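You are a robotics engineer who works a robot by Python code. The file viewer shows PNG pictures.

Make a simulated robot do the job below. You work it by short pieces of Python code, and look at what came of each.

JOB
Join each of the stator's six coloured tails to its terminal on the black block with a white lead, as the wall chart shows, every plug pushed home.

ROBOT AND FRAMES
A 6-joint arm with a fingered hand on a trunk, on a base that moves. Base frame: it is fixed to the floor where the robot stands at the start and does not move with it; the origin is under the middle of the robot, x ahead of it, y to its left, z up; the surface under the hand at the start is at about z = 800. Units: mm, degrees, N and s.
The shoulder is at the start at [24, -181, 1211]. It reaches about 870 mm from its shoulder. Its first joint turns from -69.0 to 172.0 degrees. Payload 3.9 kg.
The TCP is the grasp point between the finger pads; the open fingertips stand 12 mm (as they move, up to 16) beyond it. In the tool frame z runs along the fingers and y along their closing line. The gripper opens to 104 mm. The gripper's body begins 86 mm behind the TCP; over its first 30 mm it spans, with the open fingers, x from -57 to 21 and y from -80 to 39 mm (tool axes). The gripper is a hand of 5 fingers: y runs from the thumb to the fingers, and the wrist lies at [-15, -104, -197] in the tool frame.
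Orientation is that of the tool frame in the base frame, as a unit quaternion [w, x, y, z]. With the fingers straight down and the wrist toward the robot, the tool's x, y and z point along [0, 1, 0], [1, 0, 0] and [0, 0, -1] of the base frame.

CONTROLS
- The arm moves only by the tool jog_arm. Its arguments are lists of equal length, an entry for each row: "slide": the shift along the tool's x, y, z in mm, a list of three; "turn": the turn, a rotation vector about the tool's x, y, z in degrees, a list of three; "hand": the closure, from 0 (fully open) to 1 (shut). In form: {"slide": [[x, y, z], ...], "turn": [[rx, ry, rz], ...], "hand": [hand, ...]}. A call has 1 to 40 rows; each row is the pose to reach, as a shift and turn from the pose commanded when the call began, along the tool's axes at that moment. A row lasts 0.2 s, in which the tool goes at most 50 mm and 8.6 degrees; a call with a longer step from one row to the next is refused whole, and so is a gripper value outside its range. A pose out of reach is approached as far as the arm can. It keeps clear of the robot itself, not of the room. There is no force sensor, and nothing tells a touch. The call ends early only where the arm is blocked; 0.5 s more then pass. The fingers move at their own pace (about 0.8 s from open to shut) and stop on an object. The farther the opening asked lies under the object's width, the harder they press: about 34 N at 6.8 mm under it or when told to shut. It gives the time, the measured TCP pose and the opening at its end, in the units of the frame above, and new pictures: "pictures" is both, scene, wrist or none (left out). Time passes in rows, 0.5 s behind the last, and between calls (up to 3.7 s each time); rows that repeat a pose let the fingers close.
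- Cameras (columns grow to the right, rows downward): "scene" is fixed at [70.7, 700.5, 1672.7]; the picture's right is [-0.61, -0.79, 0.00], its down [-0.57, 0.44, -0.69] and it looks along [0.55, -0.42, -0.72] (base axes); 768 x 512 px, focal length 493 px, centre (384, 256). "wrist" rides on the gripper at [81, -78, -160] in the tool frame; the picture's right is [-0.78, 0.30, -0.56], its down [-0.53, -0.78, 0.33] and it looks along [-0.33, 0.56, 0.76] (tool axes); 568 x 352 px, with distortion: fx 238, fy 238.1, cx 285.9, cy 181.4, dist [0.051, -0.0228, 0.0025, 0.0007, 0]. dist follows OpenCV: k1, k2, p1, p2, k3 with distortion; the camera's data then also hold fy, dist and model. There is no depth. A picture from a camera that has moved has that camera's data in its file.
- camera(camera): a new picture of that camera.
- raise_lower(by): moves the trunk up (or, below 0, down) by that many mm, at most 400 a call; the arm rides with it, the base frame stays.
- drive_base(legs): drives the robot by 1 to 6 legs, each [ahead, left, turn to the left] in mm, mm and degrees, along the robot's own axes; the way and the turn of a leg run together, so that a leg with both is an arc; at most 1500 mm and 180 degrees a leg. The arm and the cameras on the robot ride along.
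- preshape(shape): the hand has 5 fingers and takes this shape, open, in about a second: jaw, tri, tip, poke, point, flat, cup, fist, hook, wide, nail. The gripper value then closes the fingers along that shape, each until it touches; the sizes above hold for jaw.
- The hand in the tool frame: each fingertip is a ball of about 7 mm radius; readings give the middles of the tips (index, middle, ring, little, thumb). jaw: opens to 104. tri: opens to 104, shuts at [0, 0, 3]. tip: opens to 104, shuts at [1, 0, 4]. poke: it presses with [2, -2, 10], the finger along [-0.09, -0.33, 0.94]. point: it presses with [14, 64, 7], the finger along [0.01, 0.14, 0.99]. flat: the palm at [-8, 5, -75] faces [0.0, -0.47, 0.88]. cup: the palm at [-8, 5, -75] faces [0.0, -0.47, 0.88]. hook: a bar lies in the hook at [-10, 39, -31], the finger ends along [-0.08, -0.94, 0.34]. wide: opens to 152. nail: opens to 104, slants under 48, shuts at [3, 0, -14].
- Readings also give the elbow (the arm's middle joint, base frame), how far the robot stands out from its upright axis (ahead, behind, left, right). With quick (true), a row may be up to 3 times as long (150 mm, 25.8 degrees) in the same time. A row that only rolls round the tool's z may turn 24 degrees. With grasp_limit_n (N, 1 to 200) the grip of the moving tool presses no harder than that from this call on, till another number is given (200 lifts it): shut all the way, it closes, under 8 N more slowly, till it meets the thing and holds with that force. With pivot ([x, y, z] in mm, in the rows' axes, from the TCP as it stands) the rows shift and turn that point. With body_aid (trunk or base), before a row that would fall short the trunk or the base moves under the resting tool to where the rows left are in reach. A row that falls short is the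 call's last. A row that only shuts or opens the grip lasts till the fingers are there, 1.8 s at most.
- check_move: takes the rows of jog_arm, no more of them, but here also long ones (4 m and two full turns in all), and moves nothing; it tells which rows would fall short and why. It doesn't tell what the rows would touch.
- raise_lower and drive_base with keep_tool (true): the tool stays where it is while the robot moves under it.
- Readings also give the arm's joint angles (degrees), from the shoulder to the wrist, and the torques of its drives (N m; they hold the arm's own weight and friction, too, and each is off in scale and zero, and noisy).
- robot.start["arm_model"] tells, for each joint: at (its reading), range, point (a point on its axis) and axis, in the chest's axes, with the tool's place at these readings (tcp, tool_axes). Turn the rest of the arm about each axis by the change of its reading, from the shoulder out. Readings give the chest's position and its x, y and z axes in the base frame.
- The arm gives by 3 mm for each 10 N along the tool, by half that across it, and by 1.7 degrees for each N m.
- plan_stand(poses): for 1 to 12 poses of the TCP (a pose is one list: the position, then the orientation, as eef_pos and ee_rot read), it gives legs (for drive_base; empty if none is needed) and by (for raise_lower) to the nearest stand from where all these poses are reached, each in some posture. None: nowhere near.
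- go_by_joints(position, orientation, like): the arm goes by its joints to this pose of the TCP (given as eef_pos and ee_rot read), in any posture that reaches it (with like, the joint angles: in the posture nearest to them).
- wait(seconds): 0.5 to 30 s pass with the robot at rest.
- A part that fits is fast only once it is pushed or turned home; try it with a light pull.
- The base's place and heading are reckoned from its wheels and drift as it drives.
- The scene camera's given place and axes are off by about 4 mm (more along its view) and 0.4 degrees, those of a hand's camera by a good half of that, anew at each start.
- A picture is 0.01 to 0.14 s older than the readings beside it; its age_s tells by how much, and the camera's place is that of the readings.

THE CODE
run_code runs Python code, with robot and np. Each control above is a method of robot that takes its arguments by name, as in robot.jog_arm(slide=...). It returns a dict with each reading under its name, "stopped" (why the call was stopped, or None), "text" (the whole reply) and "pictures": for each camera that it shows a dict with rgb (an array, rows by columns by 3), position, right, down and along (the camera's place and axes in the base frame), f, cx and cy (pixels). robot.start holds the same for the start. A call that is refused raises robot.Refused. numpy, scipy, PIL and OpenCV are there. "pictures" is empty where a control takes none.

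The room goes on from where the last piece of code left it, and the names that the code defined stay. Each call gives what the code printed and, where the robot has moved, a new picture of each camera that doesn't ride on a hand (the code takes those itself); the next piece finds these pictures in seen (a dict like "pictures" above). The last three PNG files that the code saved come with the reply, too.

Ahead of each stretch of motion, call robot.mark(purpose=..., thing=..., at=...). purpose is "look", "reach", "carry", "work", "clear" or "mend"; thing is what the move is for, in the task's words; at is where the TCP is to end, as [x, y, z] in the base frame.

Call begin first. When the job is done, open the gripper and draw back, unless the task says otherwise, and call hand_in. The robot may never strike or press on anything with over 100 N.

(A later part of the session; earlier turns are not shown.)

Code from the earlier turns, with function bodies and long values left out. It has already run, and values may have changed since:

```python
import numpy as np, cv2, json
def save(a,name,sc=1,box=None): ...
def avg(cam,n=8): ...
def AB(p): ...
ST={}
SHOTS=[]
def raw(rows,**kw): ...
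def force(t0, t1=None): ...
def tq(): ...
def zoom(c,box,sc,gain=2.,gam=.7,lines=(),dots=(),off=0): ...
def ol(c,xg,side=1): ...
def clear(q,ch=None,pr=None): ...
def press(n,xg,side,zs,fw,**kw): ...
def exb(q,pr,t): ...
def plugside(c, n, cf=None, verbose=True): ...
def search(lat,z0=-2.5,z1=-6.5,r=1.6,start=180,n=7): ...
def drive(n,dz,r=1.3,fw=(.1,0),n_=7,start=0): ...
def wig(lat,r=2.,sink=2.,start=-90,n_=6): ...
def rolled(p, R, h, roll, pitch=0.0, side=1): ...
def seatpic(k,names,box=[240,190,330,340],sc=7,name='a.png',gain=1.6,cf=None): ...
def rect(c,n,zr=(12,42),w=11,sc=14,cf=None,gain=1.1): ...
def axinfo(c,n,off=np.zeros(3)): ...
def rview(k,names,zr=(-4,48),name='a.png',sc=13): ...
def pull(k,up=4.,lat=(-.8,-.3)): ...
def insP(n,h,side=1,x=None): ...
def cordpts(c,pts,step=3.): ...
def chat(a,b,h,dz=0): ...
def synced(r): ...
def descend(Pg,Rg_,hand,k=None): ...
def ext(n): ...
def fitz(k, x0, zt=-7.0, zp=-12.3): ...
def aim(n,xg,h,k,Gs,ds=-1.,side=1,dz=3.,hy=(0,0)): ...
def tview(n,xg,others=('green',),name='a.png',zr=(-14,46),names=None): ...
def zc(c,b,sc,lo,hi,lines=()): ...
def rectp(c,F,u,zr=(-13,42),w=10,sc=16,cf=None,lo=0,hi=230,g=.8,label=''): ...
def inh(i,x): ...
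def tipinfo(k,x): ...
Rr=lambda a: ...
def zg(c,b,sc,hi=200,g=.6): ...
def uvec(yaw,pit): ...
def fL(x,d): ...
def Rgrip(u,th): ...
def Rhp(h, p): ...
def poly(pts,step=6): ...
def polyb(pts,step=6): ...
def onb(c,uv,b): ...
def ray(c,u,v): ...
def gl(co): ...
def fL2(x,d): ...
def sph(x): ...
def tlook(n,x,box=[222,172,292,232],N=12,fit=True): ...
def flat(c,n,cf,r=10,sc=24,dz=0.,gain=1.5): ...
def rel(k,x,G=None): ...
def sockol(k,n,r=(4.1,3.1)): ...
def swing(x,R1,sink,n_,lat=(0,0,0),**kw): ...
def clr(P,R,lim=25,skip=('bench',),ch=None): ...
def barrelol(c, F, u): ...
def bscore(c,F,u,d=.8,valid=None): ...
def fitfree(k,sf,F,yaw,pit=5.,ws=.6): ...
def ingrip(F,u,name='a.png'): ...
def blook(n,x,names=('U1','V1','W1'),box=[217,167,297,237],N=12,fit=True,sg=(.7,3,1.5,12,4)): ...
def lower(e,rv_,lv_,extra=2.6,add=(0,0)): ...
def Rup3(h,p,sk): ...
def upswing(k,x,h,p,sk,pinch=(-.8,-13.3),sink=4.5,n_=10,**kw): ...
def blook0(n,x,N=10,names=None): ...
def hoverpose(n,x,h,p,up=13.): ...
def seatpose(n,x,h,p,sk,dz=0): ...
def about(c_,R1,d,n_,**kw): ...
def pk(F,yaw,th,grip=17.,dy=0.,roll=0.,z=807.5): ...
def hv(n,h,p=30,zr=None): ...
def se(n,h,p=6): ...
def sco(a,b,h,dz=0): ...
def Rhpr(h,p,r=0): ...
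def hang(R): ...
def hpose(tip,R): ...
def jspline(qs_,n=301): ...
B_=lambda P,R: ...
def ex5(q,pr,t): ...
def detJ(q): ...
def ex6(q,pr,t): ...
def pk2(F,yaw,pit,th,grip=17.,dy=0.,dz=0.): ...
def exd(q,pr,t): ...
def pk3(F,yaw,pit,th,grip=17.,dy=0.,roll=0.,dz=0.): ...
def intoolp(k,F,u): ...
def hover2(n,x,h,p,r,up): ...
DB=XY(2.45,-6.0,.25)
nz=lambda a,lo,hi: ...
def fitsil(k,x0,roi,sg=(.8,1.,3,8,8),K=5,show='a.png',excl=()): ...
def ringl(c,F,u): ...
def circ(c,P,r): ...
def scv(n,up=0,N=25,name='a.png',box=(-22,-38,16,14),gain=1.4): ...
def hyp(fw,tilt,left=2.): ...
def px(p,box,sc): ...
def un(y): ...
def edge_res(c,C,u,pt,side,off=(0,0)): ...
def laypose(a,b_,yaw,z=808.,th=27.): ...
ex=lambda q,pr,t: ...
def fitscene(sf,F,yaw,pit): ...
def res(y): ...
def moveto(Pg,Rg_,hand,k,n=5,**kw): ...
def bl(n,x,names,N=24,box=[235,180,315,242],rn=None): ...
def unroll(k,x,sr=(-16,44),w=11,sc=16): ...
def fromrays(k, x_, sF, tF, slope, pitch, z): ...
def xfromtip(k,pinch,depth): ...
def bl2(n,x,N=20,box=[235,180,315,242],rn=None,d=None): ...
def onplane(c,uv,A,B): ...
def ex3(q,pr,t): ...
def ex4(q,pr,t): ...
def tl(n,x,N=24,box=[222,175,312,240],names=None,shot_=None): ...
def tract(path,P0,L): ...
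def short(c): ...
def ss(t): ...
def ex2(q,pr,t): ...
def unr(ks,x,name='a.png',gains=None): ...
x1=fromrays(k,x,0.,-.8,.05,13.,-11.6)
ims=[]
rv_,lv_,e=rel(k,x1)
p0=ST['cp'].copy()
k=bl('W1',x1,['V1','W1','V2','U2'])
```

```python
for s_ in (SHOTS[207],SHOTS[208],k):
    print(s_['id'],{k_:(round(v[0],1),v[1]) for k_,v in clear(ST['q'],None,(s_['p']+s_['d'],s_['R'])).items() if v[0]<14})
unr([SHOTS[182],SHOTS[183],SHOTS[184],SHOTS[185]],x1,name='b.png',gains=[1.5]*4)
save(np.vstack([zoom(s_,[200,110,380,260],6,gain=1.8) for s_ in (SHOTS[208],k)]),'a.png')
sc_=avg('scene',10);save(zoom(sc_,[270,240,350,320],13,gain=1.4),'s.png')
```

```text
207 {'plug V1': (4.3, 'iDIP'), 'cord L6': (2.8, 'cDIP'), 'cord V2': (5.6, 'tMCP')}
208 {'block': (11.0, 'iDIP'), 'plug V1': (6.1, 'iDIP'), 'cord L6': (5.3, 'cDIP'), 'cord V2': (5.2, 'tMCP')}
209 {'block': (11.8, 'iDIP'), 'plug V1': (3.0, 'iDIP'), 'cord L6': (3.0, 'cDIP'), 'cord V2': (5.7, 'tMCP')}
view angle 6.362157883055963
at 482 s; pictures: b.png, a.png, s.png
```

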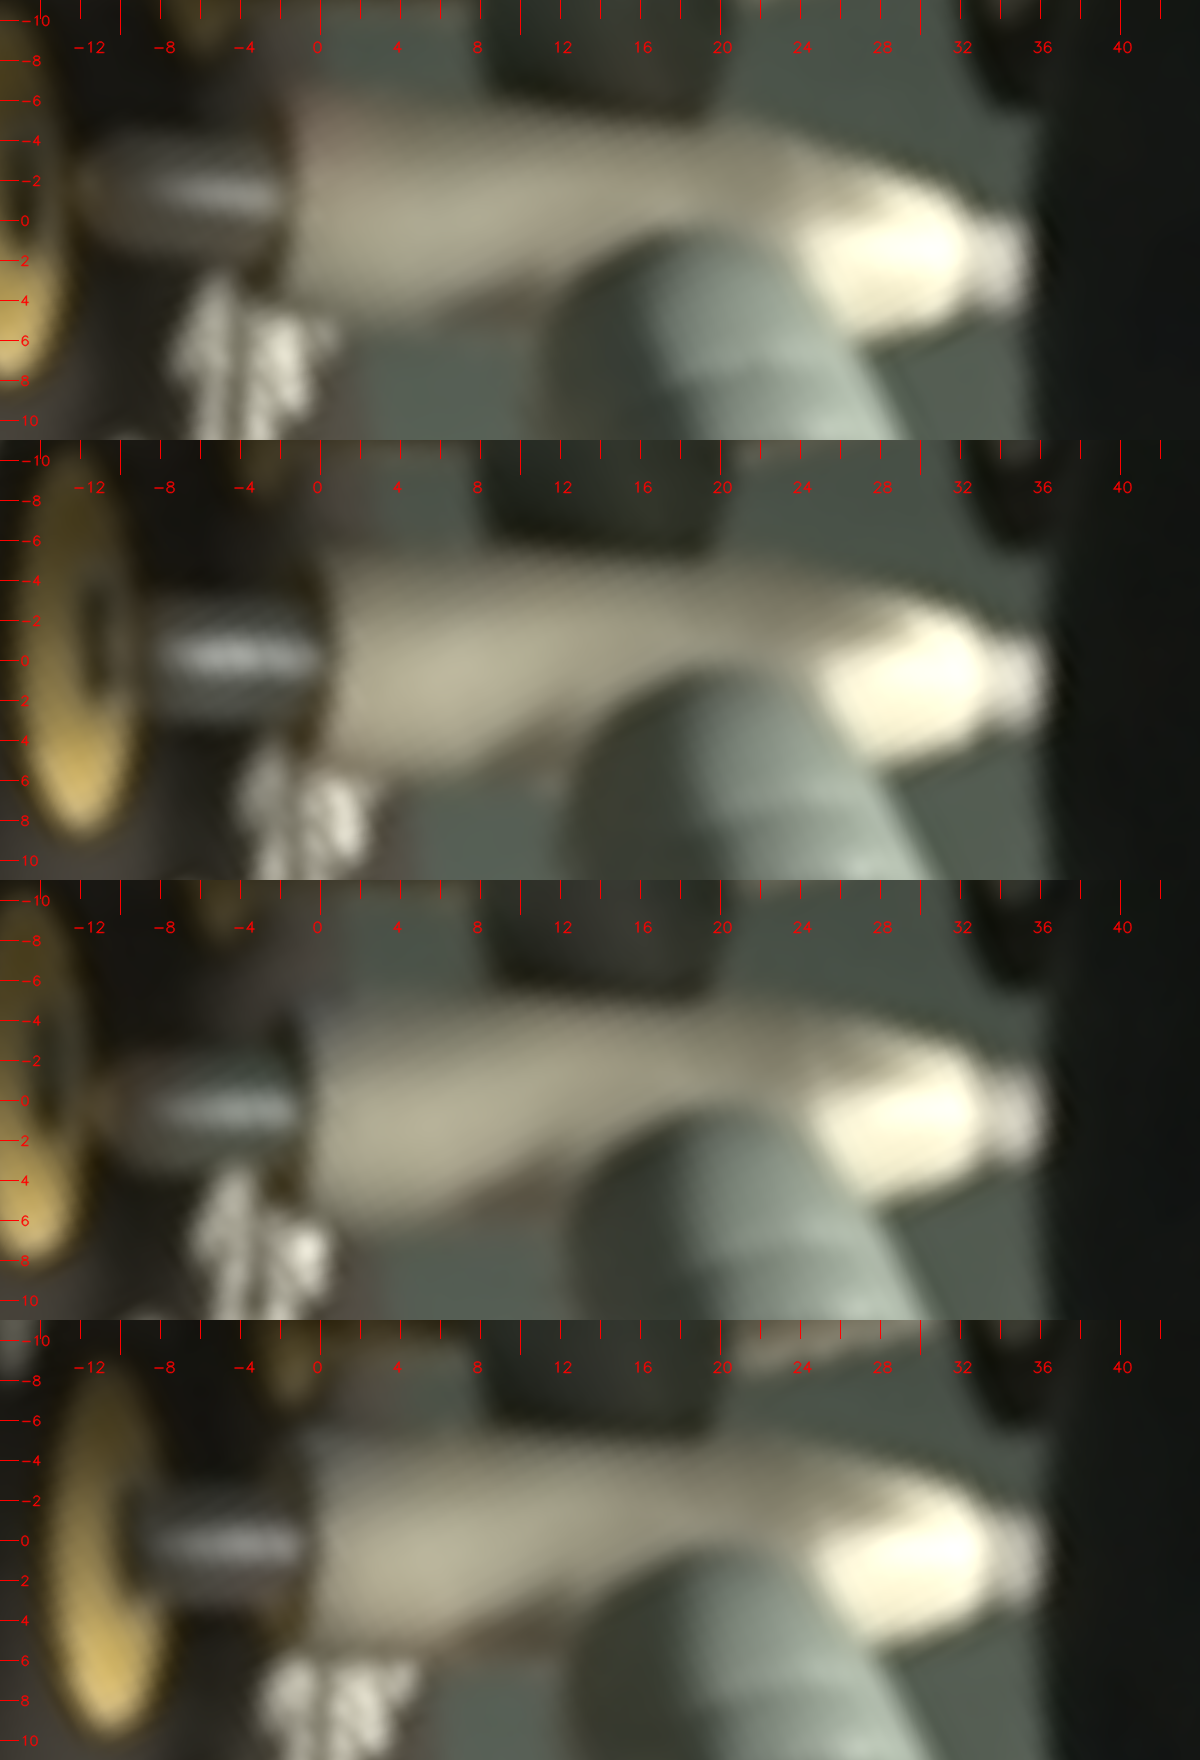

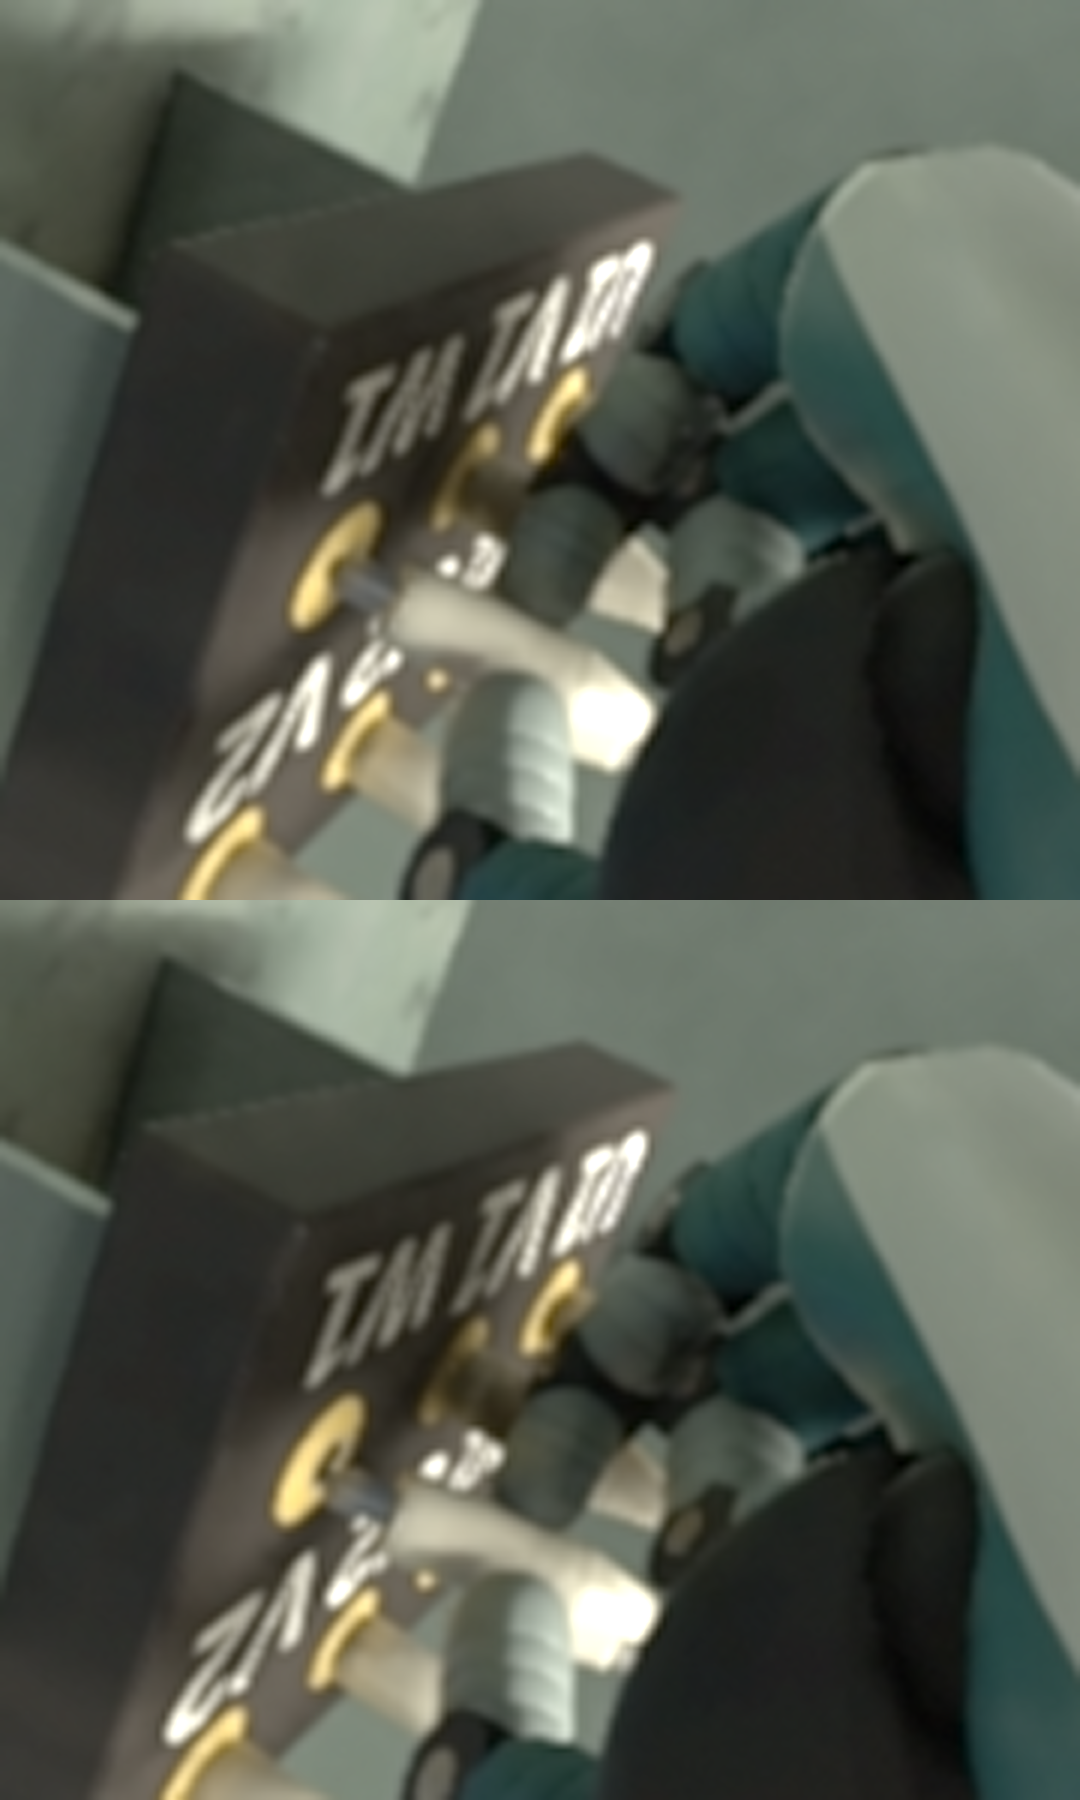

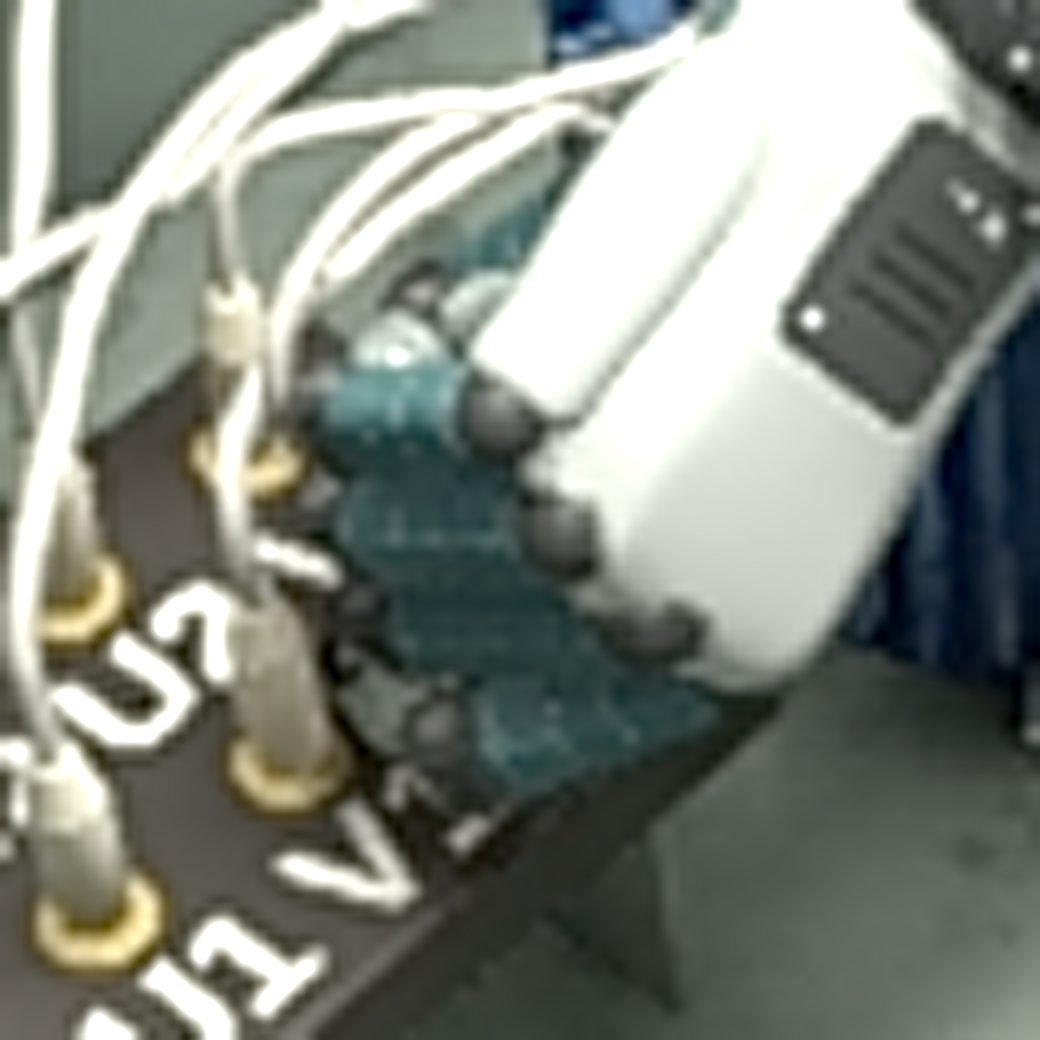

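```python
rv_,lv_,e=rel(k,x1)
p0=ST['cp'].copy()
raw([(p0+a_*rv_+b_*lv_+[0,0,z_],None,1.) for a_,b_,z_ in((0,0,2.4),(-.8,.6,3.4),(-2.3,1.6,3.2),(-2.4,1.7,1.2),(-2.4,1.7,-.8))]);print(force(ST['t0']))
k=bl('W1',x1,['V1','W1','V2','U2'])
save(np.hstack([rect(s_,'W1',zr=(-6,16),w=10,sc=24,cf=s_['kr'],gain=1.5) for s_ in (SHOTS[208],SHOTS[209],k)]),'b.png')
unr([SHOTS[208],SHOTS[209],k],x1,gains=[1.5,1.5,1.5])
```

```text
tip-lip ray,left,z [ 2.7  0.7 -1.1] slope 0.31 | if on the lip: ray -0.9 left 0.7
t 483.1 stopped None pos [688.0, 452.3, 920.5] AB [772.6 284.6 920.5] gap 5.3 tips [3.6, 7.5, -14.3] [2.0, -12.9, -14.5] 
  q [21.4, 24.5, 0.0, 98.8, 46.6, -63.6, -104.4] tq [9.7, 6.99, 0.77, 5.09, -0.25, 0.66, 0.02] chest [76.0, 89.4, 1237.4]
  miss [-1.4 -0.3  3.5] [ 0.2  0.1 -0.1]
[-1.1 -0.9  3.2]
camera shift (a,b,z) [3.34, -5.19, -0.01] corr 0.799 ['V1', 'W1', 'V2', 'U2']
# 210 axis at x=3 [  3.   -8.8 -20.9] tips [3.6, 7.5, -14.3] [2.0, -12.9, -14.5] pinch h 29.6 rigid-cmd [-1.8 -0.7  2.9]
tip-lip ray,left,z [ 1.4  2.5 -2.6] slope 0.3 | if on the lip: ray -7.4 left 2.4
view angle 6.362157883055965
at 483 s; pictures: scene, b.png, a.png
```

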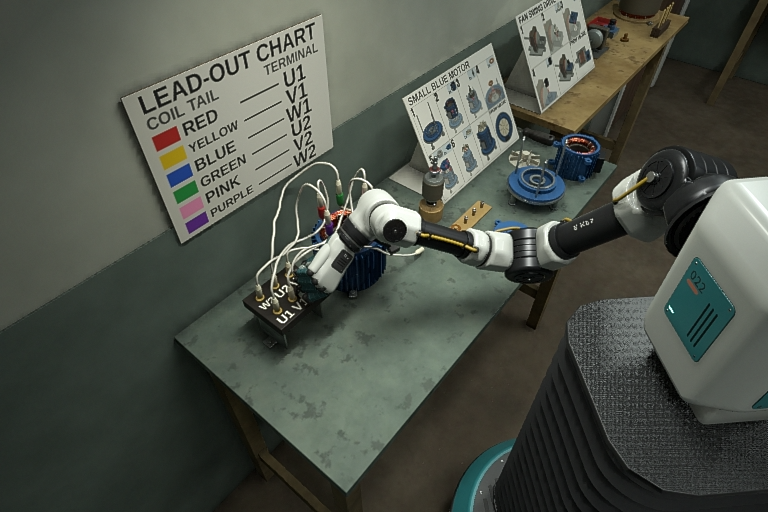

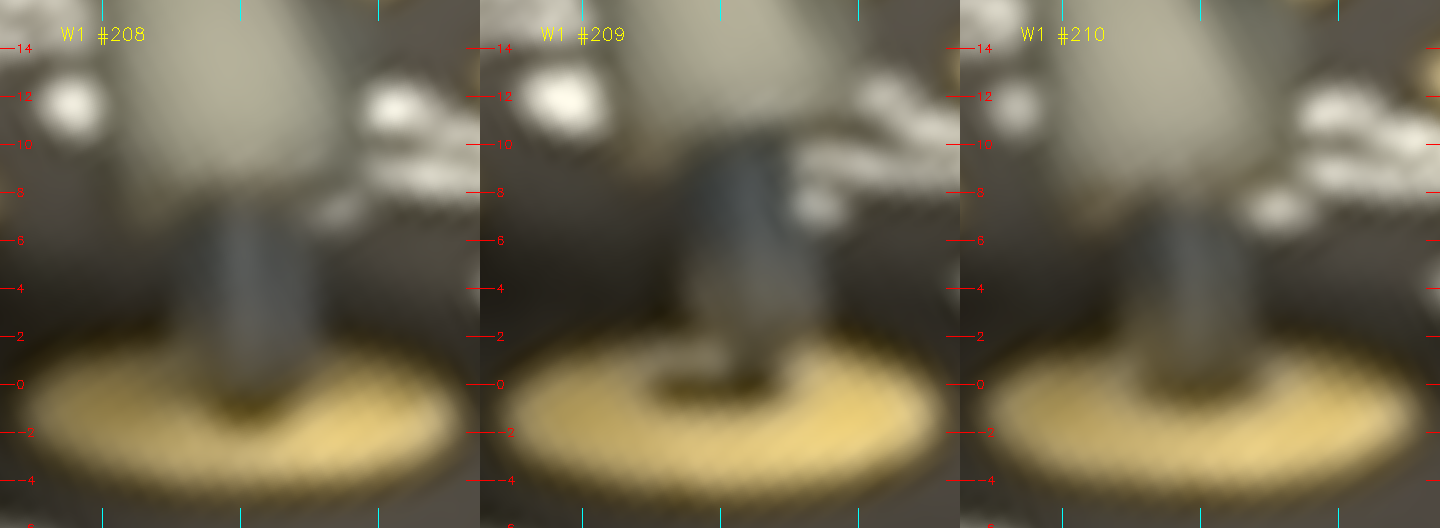

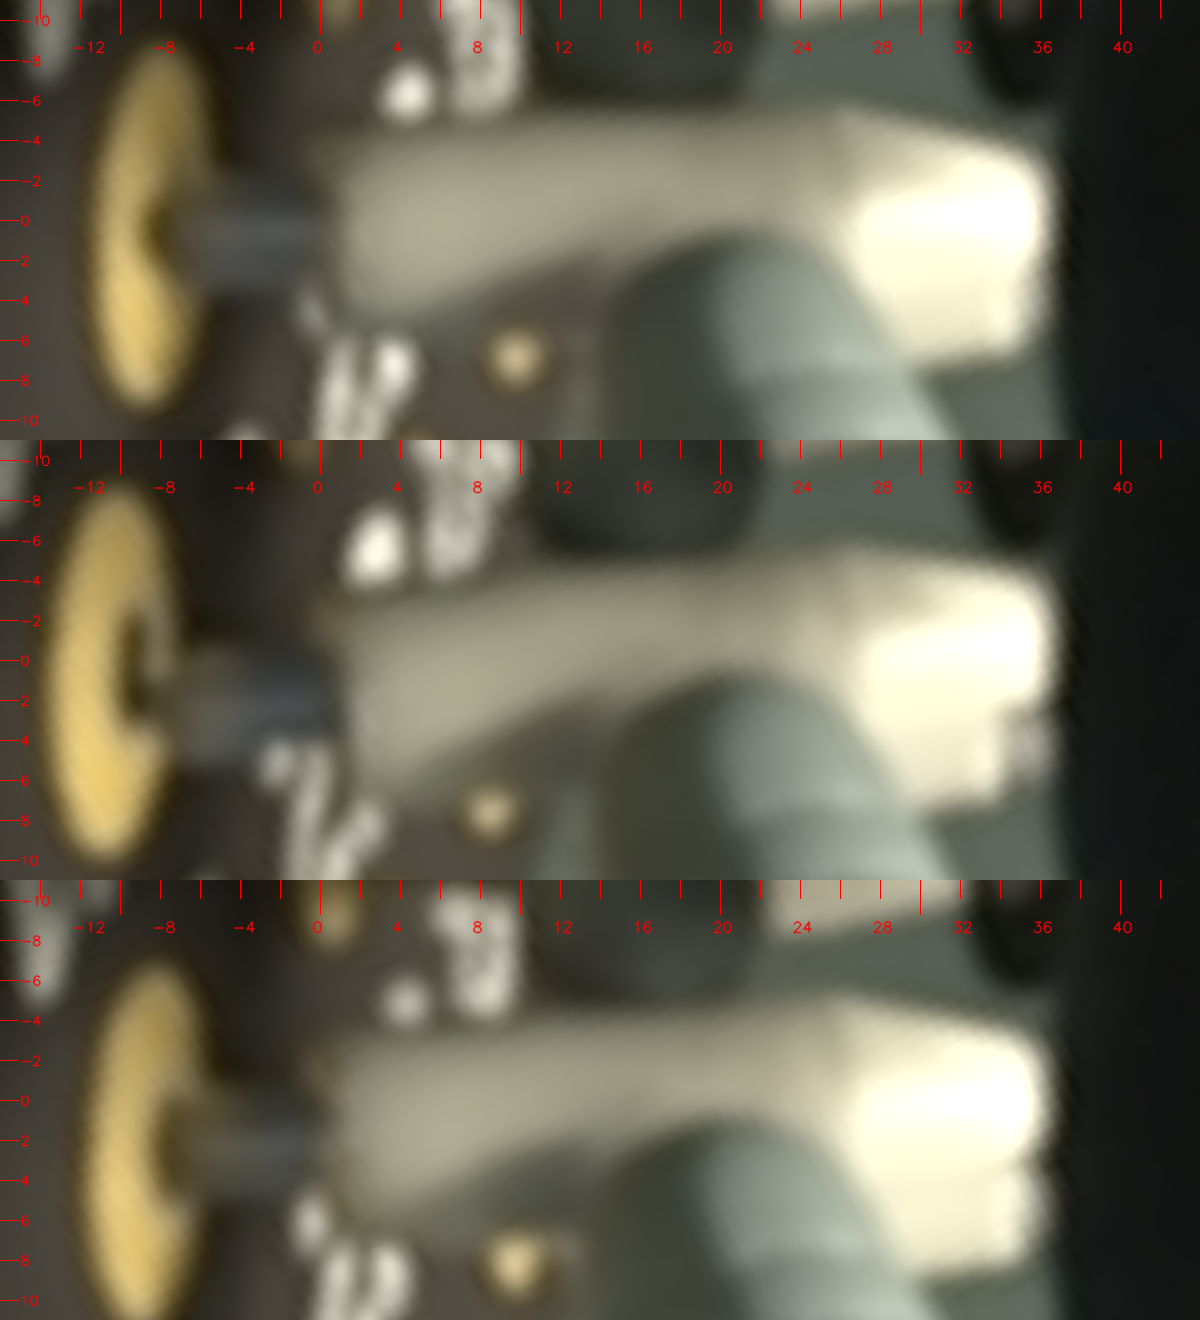

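```python
for z_ in (-11.1,-12.5,-14):
    xr=fromrays(k,x1,.7,2.2,-.055,16.,z_)
    xt=xfromtip(k,(xr[0],z_),1.7);print(xr,xt)
xt=xfromtip(k,(-2.2,-12.5),1.7)
save(zoom(k,[235,180,315,242],11,gain=1.8,lines=ol(k,xt,1)+sockol(k,'W1')),'a.png')
for h,p,sk in((25,20,-3),(26,20,0),(27,21,0),(27,22,-3),(25,22,0)):
    xs=np.r_[-2.,-12.5,xt[2],p,sk];P,R=seatpose('W1',xs,h,p,sk,0);print(h,p,sk,short(clr(P,R,lim=16)))
```

```text
[ -1.3 -11.1  16.9  16.    0.7] [ -1.3 -11.1  17.5  10.9  -1.5]
[ -1.9 -12.5  17.4  16.    0.7] [ -1.9 -12.5  17.8  14.1  -0. ]
[ -2.6 -14.   18.   16.    0.7] [ -2.6 -14.   18.2  17.4   1.5]
25 20 -3 (26, 'block:10tIP stator:12tmeta plug V1:5iDIP cord L6:14iDIP')
26 20 0 (29, 'block:12tIP stator:11tmeta plug V1:6iDIP cord L6:15cDIP')
27 21 0 (30, 'block:12tIP stator:10tmeta blue:14flange2 plug V1:7iDIP cord L6:14cDIP')
27 22 -3 (29, 'block:10tIP stator:10tmeta blue:14flange2 plug V1:6iDIP cord L6:12cDIP cord V2:16flange')
25 22 0 (31, 'block:12iDIP stator:13tmeta plug V1:6iDIP cord L6:14cDIP')
at 483 s; pictures: a.png
```

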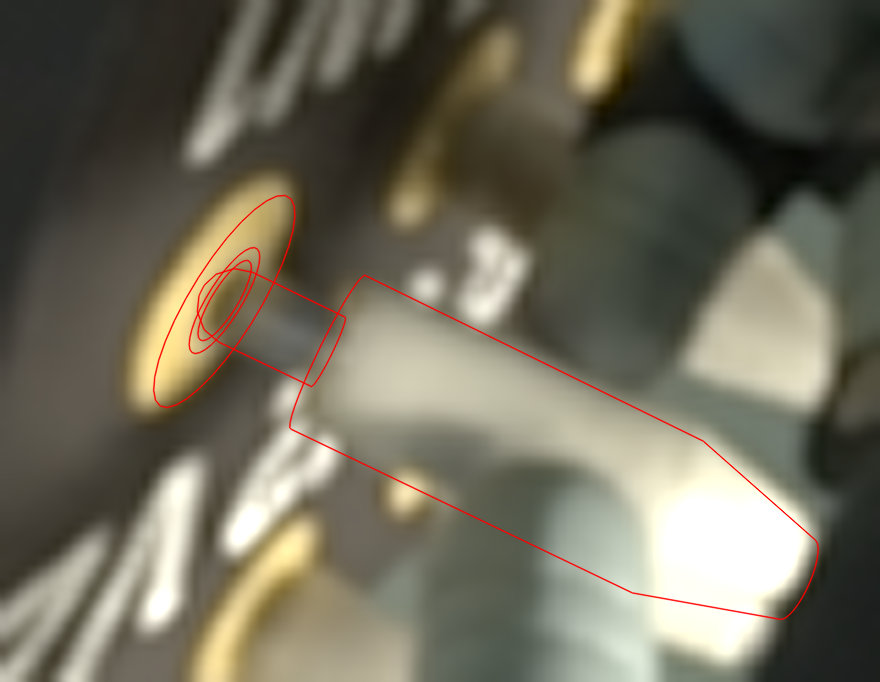

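```python
robot.mark(purpose='work',thing='push the plug home in terminal W1',at=[float(v) for v in seatpose('W1',np.r_[-2.,-12.5,17.8,20,0],26,20,0,0)[0]-DB])
upswing(k,xt,26,20,-1,pinch=(-2.,-12.3),sink=3,n_=7)
k=bl2('W1',xt,rn=['W1','V2','V1'])
save(zoom(k,[225,170,325,250],11,gain=1.8),'a.png')
```

```text
lateral [-2.7 -0.7 -0. ]
rows 7 err 0 maxstep 4.7 margin 43.0 body 29.4 6 min|q6| 38.0 minq4 98.0 end [  11.5   26.2  100.8   52.   -37.5 -100.9]
  near: {'block': (8, 'iDIP', 0), 'plug V1': (4, 'itip', 0), 'cord L6': (6, 'cDIP', 0), 'cord V2': (13, 'tMCP', 0)}
t 484.9 stopped None pos [689.0, 440.2, 922.9] AB [770.8 272.6 922.9] gap 4.5 tips [5.8, 9.4, -12.1] [3.1, -11.9, -14.6] 
  q [10.9, 26.8, 0.0, 102.2, 51.6, -37.6, -99.8] tq [6.18, 8.29, 0.35, 3.65, -0.66, -0.04, 0.14] chest [76.2, 88.2, 1238.1]
  miss [-0.9 -3.   4.5] [ 0.2 -0.1  0.1]
[1.9 6.4 4.3]
# 211 axis at x=3 [  3.   -0.3 -10.8] tips [5.8, 9.4, -12.1] [3.1, -11.9, -14.6] pinch h 23.1 rigid-cmd [-1.5 -2.   3.9]
at 485 s; pictures: scene, b.png, a.png
```

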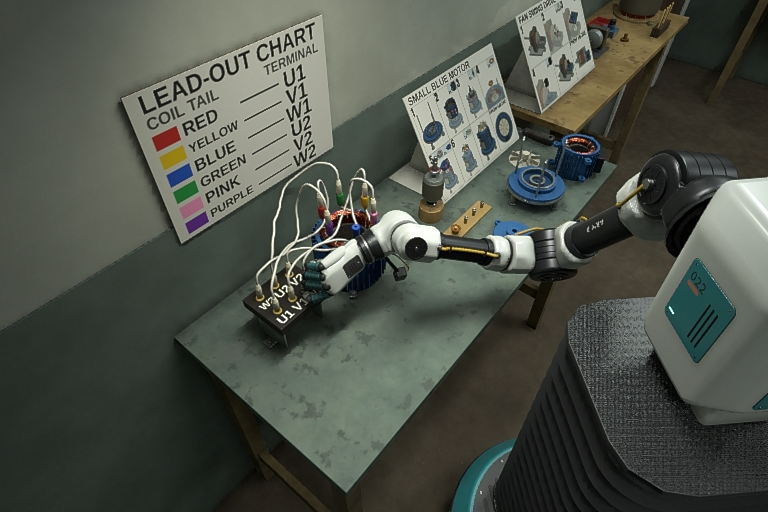

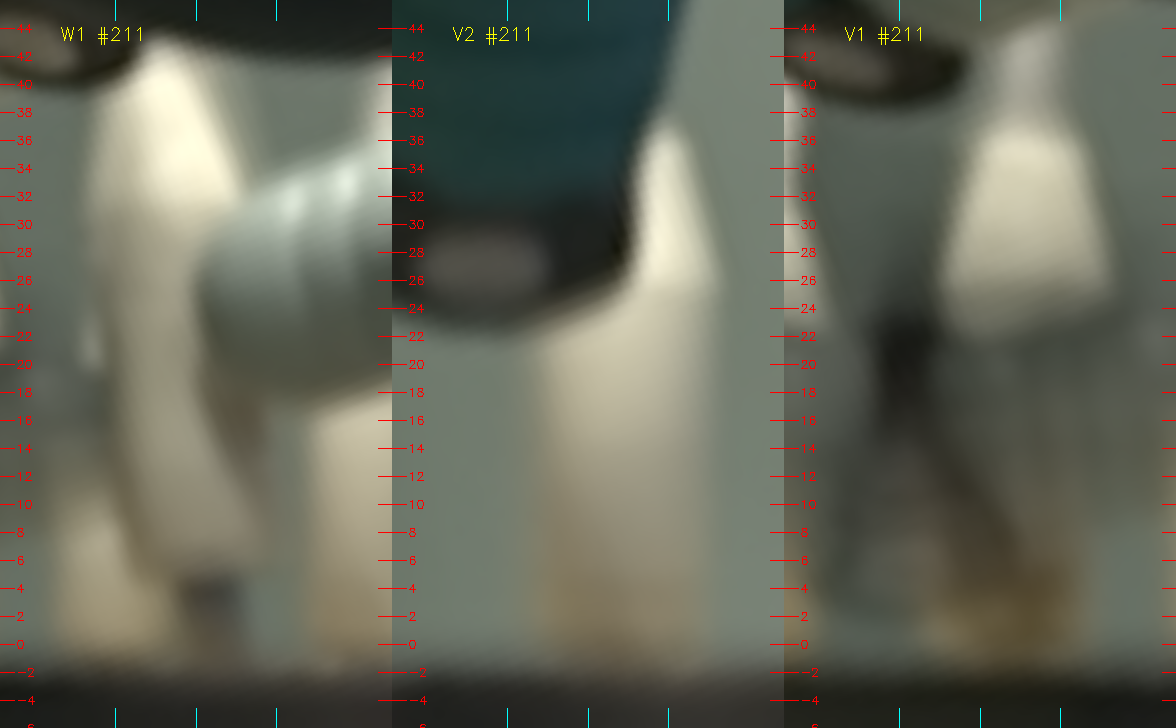

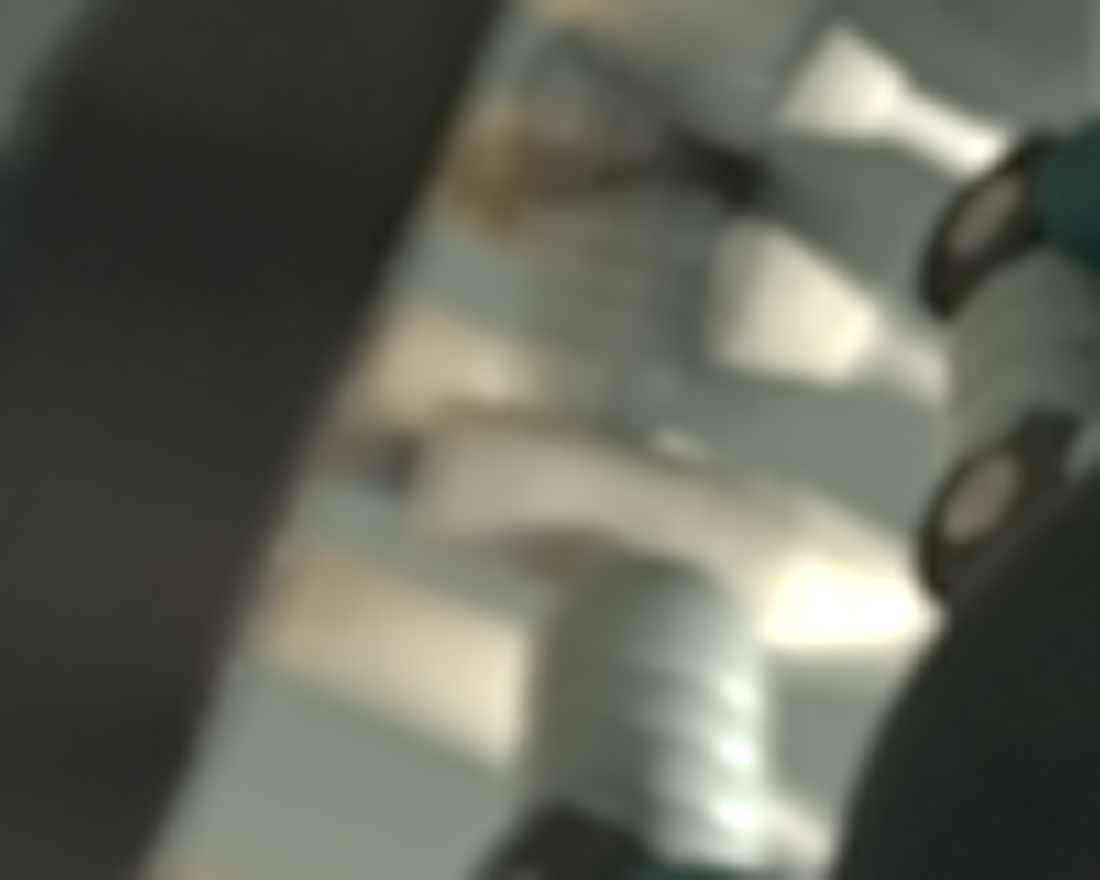

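```python
rv_,lv_,e=rel(k,xt)
p0=ST['cp'].copy();L_=-3.*lv_+.6*rv_;print(AB(L_))
raw([(p0+L_*a_+[0,0,-10.*t_],None,1.) for a_,t_ in((.5,.05),(.9,.25),(1,.52),(1,.75),(1,.9),(1,1))],grasp_limit_n=25);print(force(ST['t0']))
k=bl2('W1',xt,rn=['W1','V2','V1'])
save(zoom(k,[225,170,325,250],11,gain=1.8),'a.png')
```

```text
tip-lip ray,left,z [-4.2  0.7 -3.5] slope 0.0 | if on the lip: ray -662.6 left -1.8
[ 2.7 -1.4  0. ]
t 487.1 stopped None pos [691.7, 439.1, 917.7] AB [773.2 270.9 917.7] gap 4.9 tips [4.0, 9.8, -12.8] [3.4, -11.0, -15.2] 
  q [10.9, 27.0, 0.0, 101.0, 53.2, -36.5, -101.6] tq [1.65, 6.59, 0.93, 0.44, -0.01, -1.24, 0.26] chest [75.2, 87.1, 1238.5]
  miss [-1.1 -3.3  9.3] [ 0.6 -0.3  0.2]
[ 1.5  3.4 12. ]
# 212 axis at x=3 [  3.    2.3 -11.8] tips [4.0, 9.8, -12.8] [3.4, -11.0, -15.2] pinch h 18.6 rigid-cmd [-2.2 -2.5  9.1]
at 487 s; pictures: scene, b.png, a.png
```

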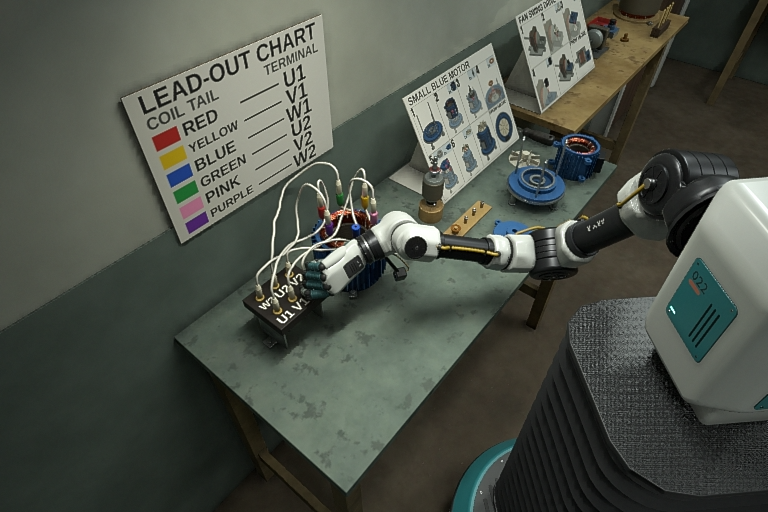

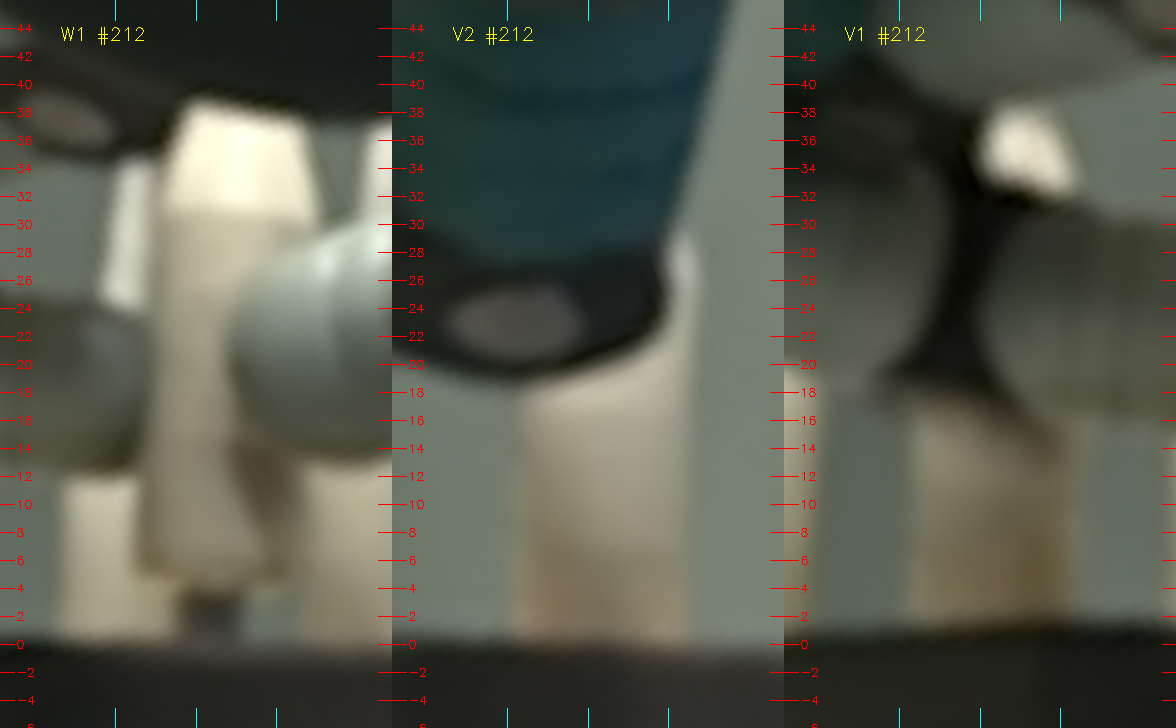

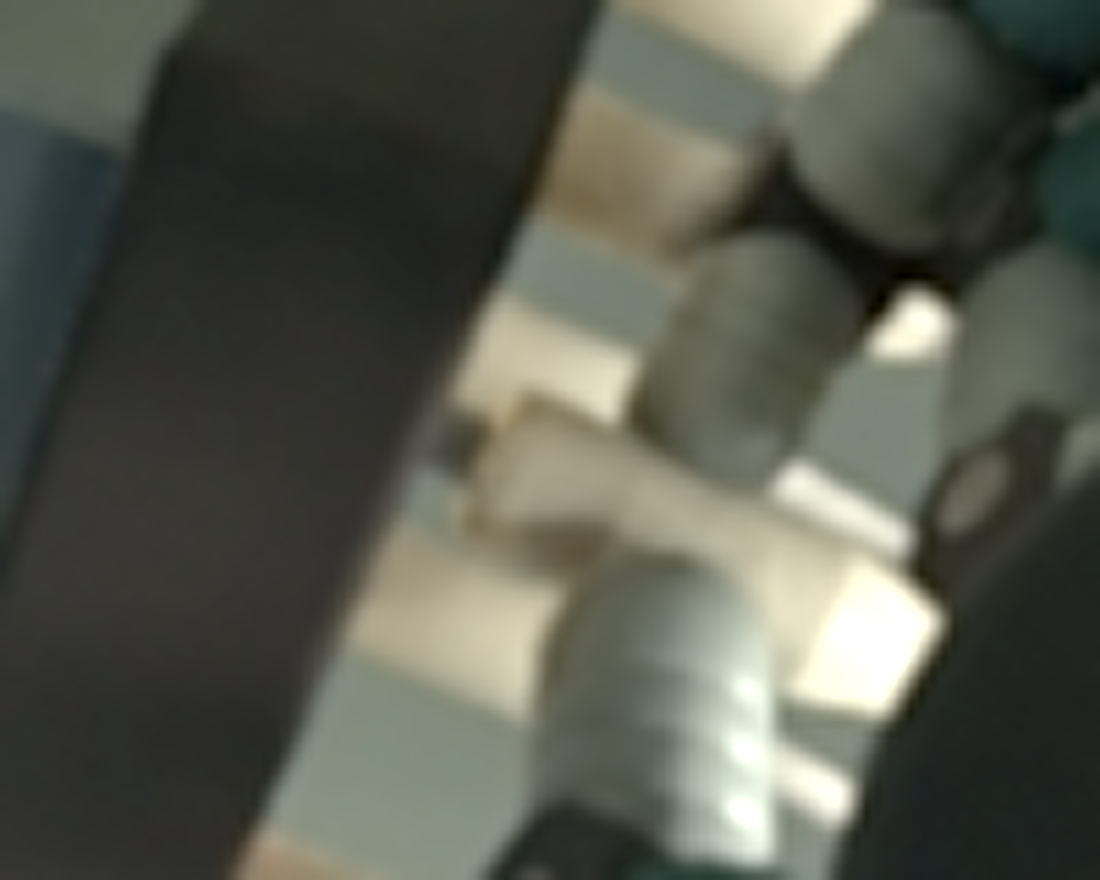

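```python
rv_,lv_,e=rel(k,xt)
p0=ST['cp'].copy();L_=1.2*lv_+3.3*rv_;print(AB(L_))
raw([(p0+L_*a_+[0,0,z_],None,1.) for a_,z_ in((.4,.8),(.8,1.),(1,0),(1,-1.5),(1,-2.6),(1,-3))]);print(force(ST['t0']))
k=bl2('W1',xt,rn=['W1','V2','V1'])
save(zoom(k,[225,170,325,250],11,gain=1.8),'a.png')
```

```text
tip-lip ray,left,z [-4.3 -2.1 -8.4] slope -0.03 | if on the lip: ray 6755.1 left -79.7
[1.1 3.3 0. ]
t 488.8 stopped None pos [691.6, 441.9, 916.0] AB [773.8 273.6 916. ] gap 5.1 tips [3.7, 7.0, -13.0] [2.4, -11.7, -15.7] 
  q [11.3, 26.4, 0.0, 100.4, 53.1, -36.8, -102.2] tq [3.12, 5.39, 0.38, 1.37, 0.51, -1.07, 0.41] chest [74.0, 87.0, 1238.1]
  miss [-1.6 -4.  10.6] [ 0.2 -0.3  0.2]
[ 1.1 -1.5 11.7]
# 213 axis at x=3 [  3.    0.5 -12.9] tips [3.7, 7.0, -13.0] [2.4, -11.7, -15.7] pinch h 17.3 rigid-cmd [-3.2 -3.7 10.5]
at 489 s; pictures: scene, b.png, a.png
```

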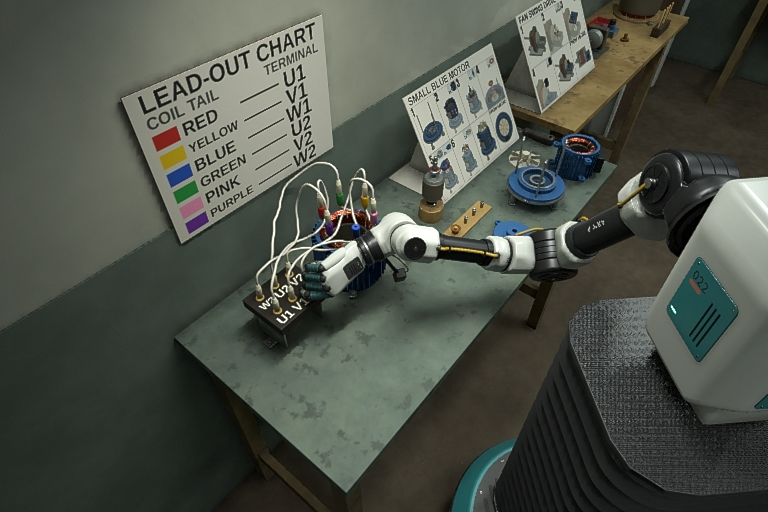

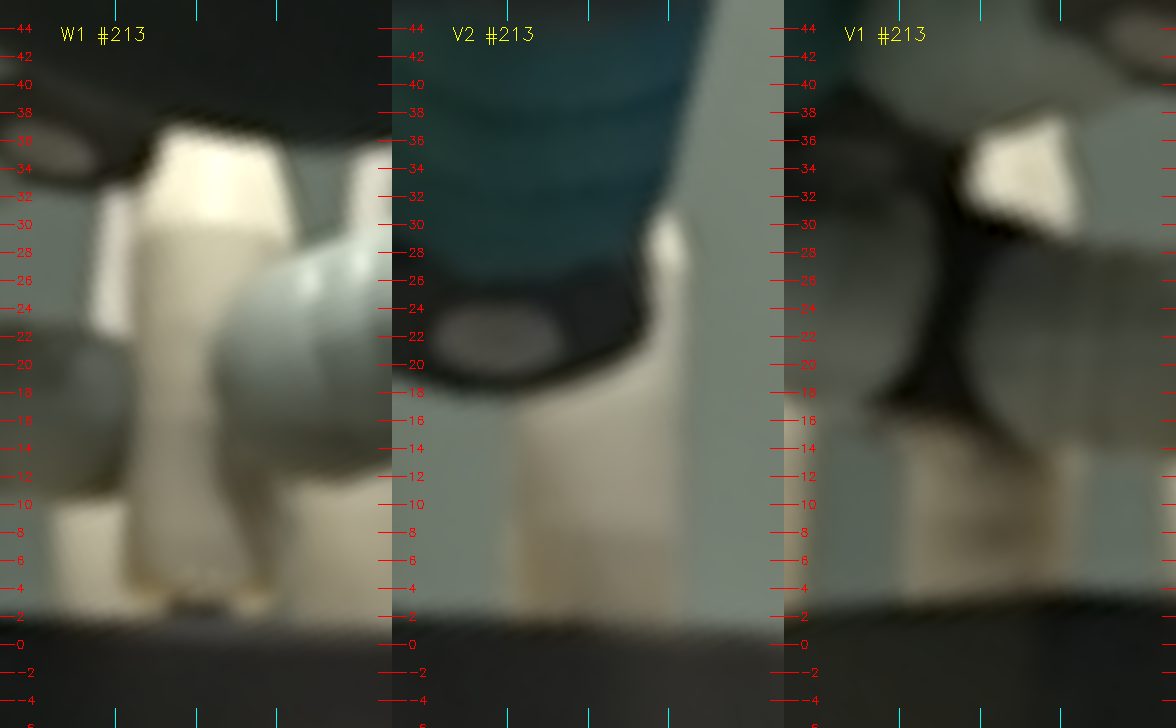

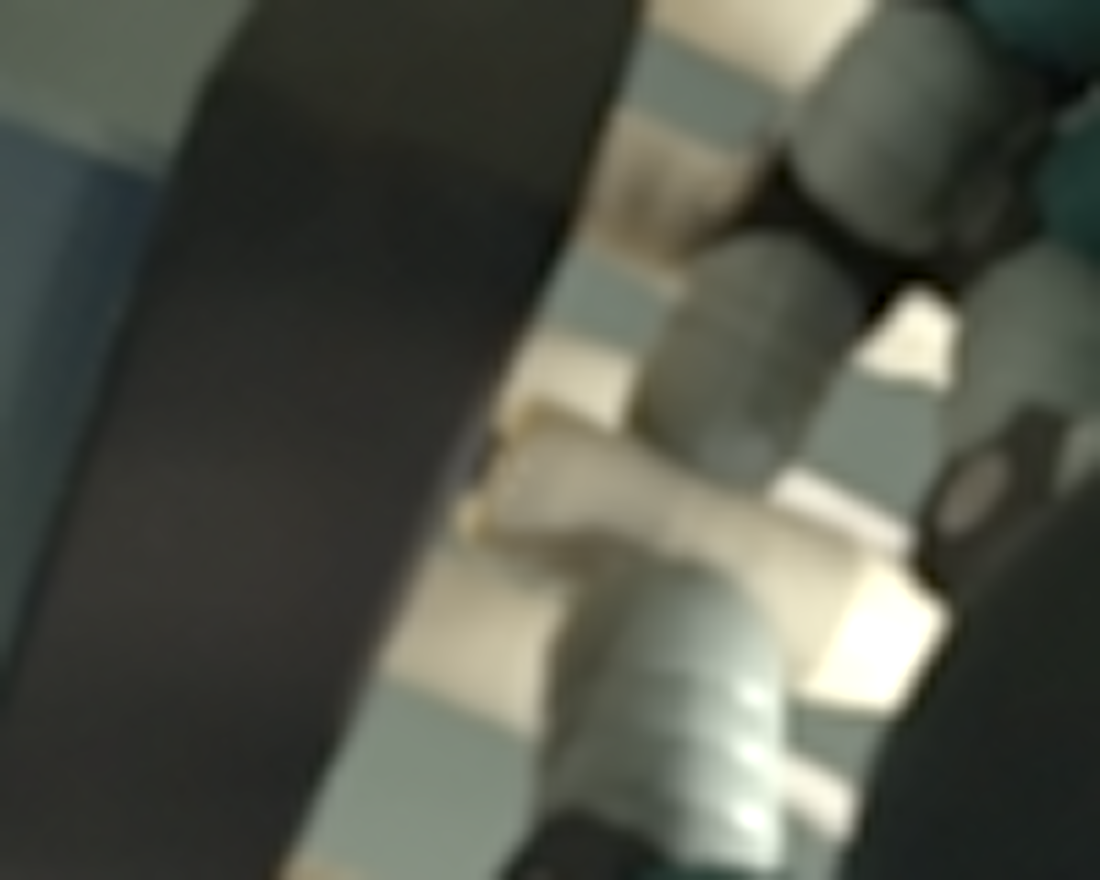

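```python
p0=ST['cp'].copy();L_=.3*lv_+1.2*rv_
raw([(p0+L_*a_+[0,0,z_],None,1.) for a_,z_ in((.6,-1.),(1,-2.5),(1,-3.8),(1,-4.5))]);print(force(ST['t0']))
k=bl2('W1',xt,rn=['W1','V2','V1'])
save(zoom(k,[225,170,325,250],11,gain=1.8),'a.png')
```

```text
t 489.9 stopped None pos [690.3, 442.7, 912.3] AB [772.7 274.7 912.3] gap 5.4 tips [4.0, 7.9, -13.3] [0.0, -12.3, -15.7] 
  q [11.6, 26.0, 0.0, 99.7, 53.4, -36.7, -103.1] tq [2.07, 4.67, 0.7, -0.02, 0.6, -1.44, 0.44] chest [73.6, 85.4, 1237.3]
  miss [-3.1 -4.4 11.4] [ 0.3 -0.4  0.2]
[-0.9 -3.8 15. ]
# 214 axis at x=3 [  3.   -0.4 -12.9] tips [4.0, 7.9, -13.3] [0.0, -12.3, -15.7] pinch h 13.6 rigid-cmd [-4.1 -4.  11.3]
at 490 s; pictures: scene, b.png, a.png
```

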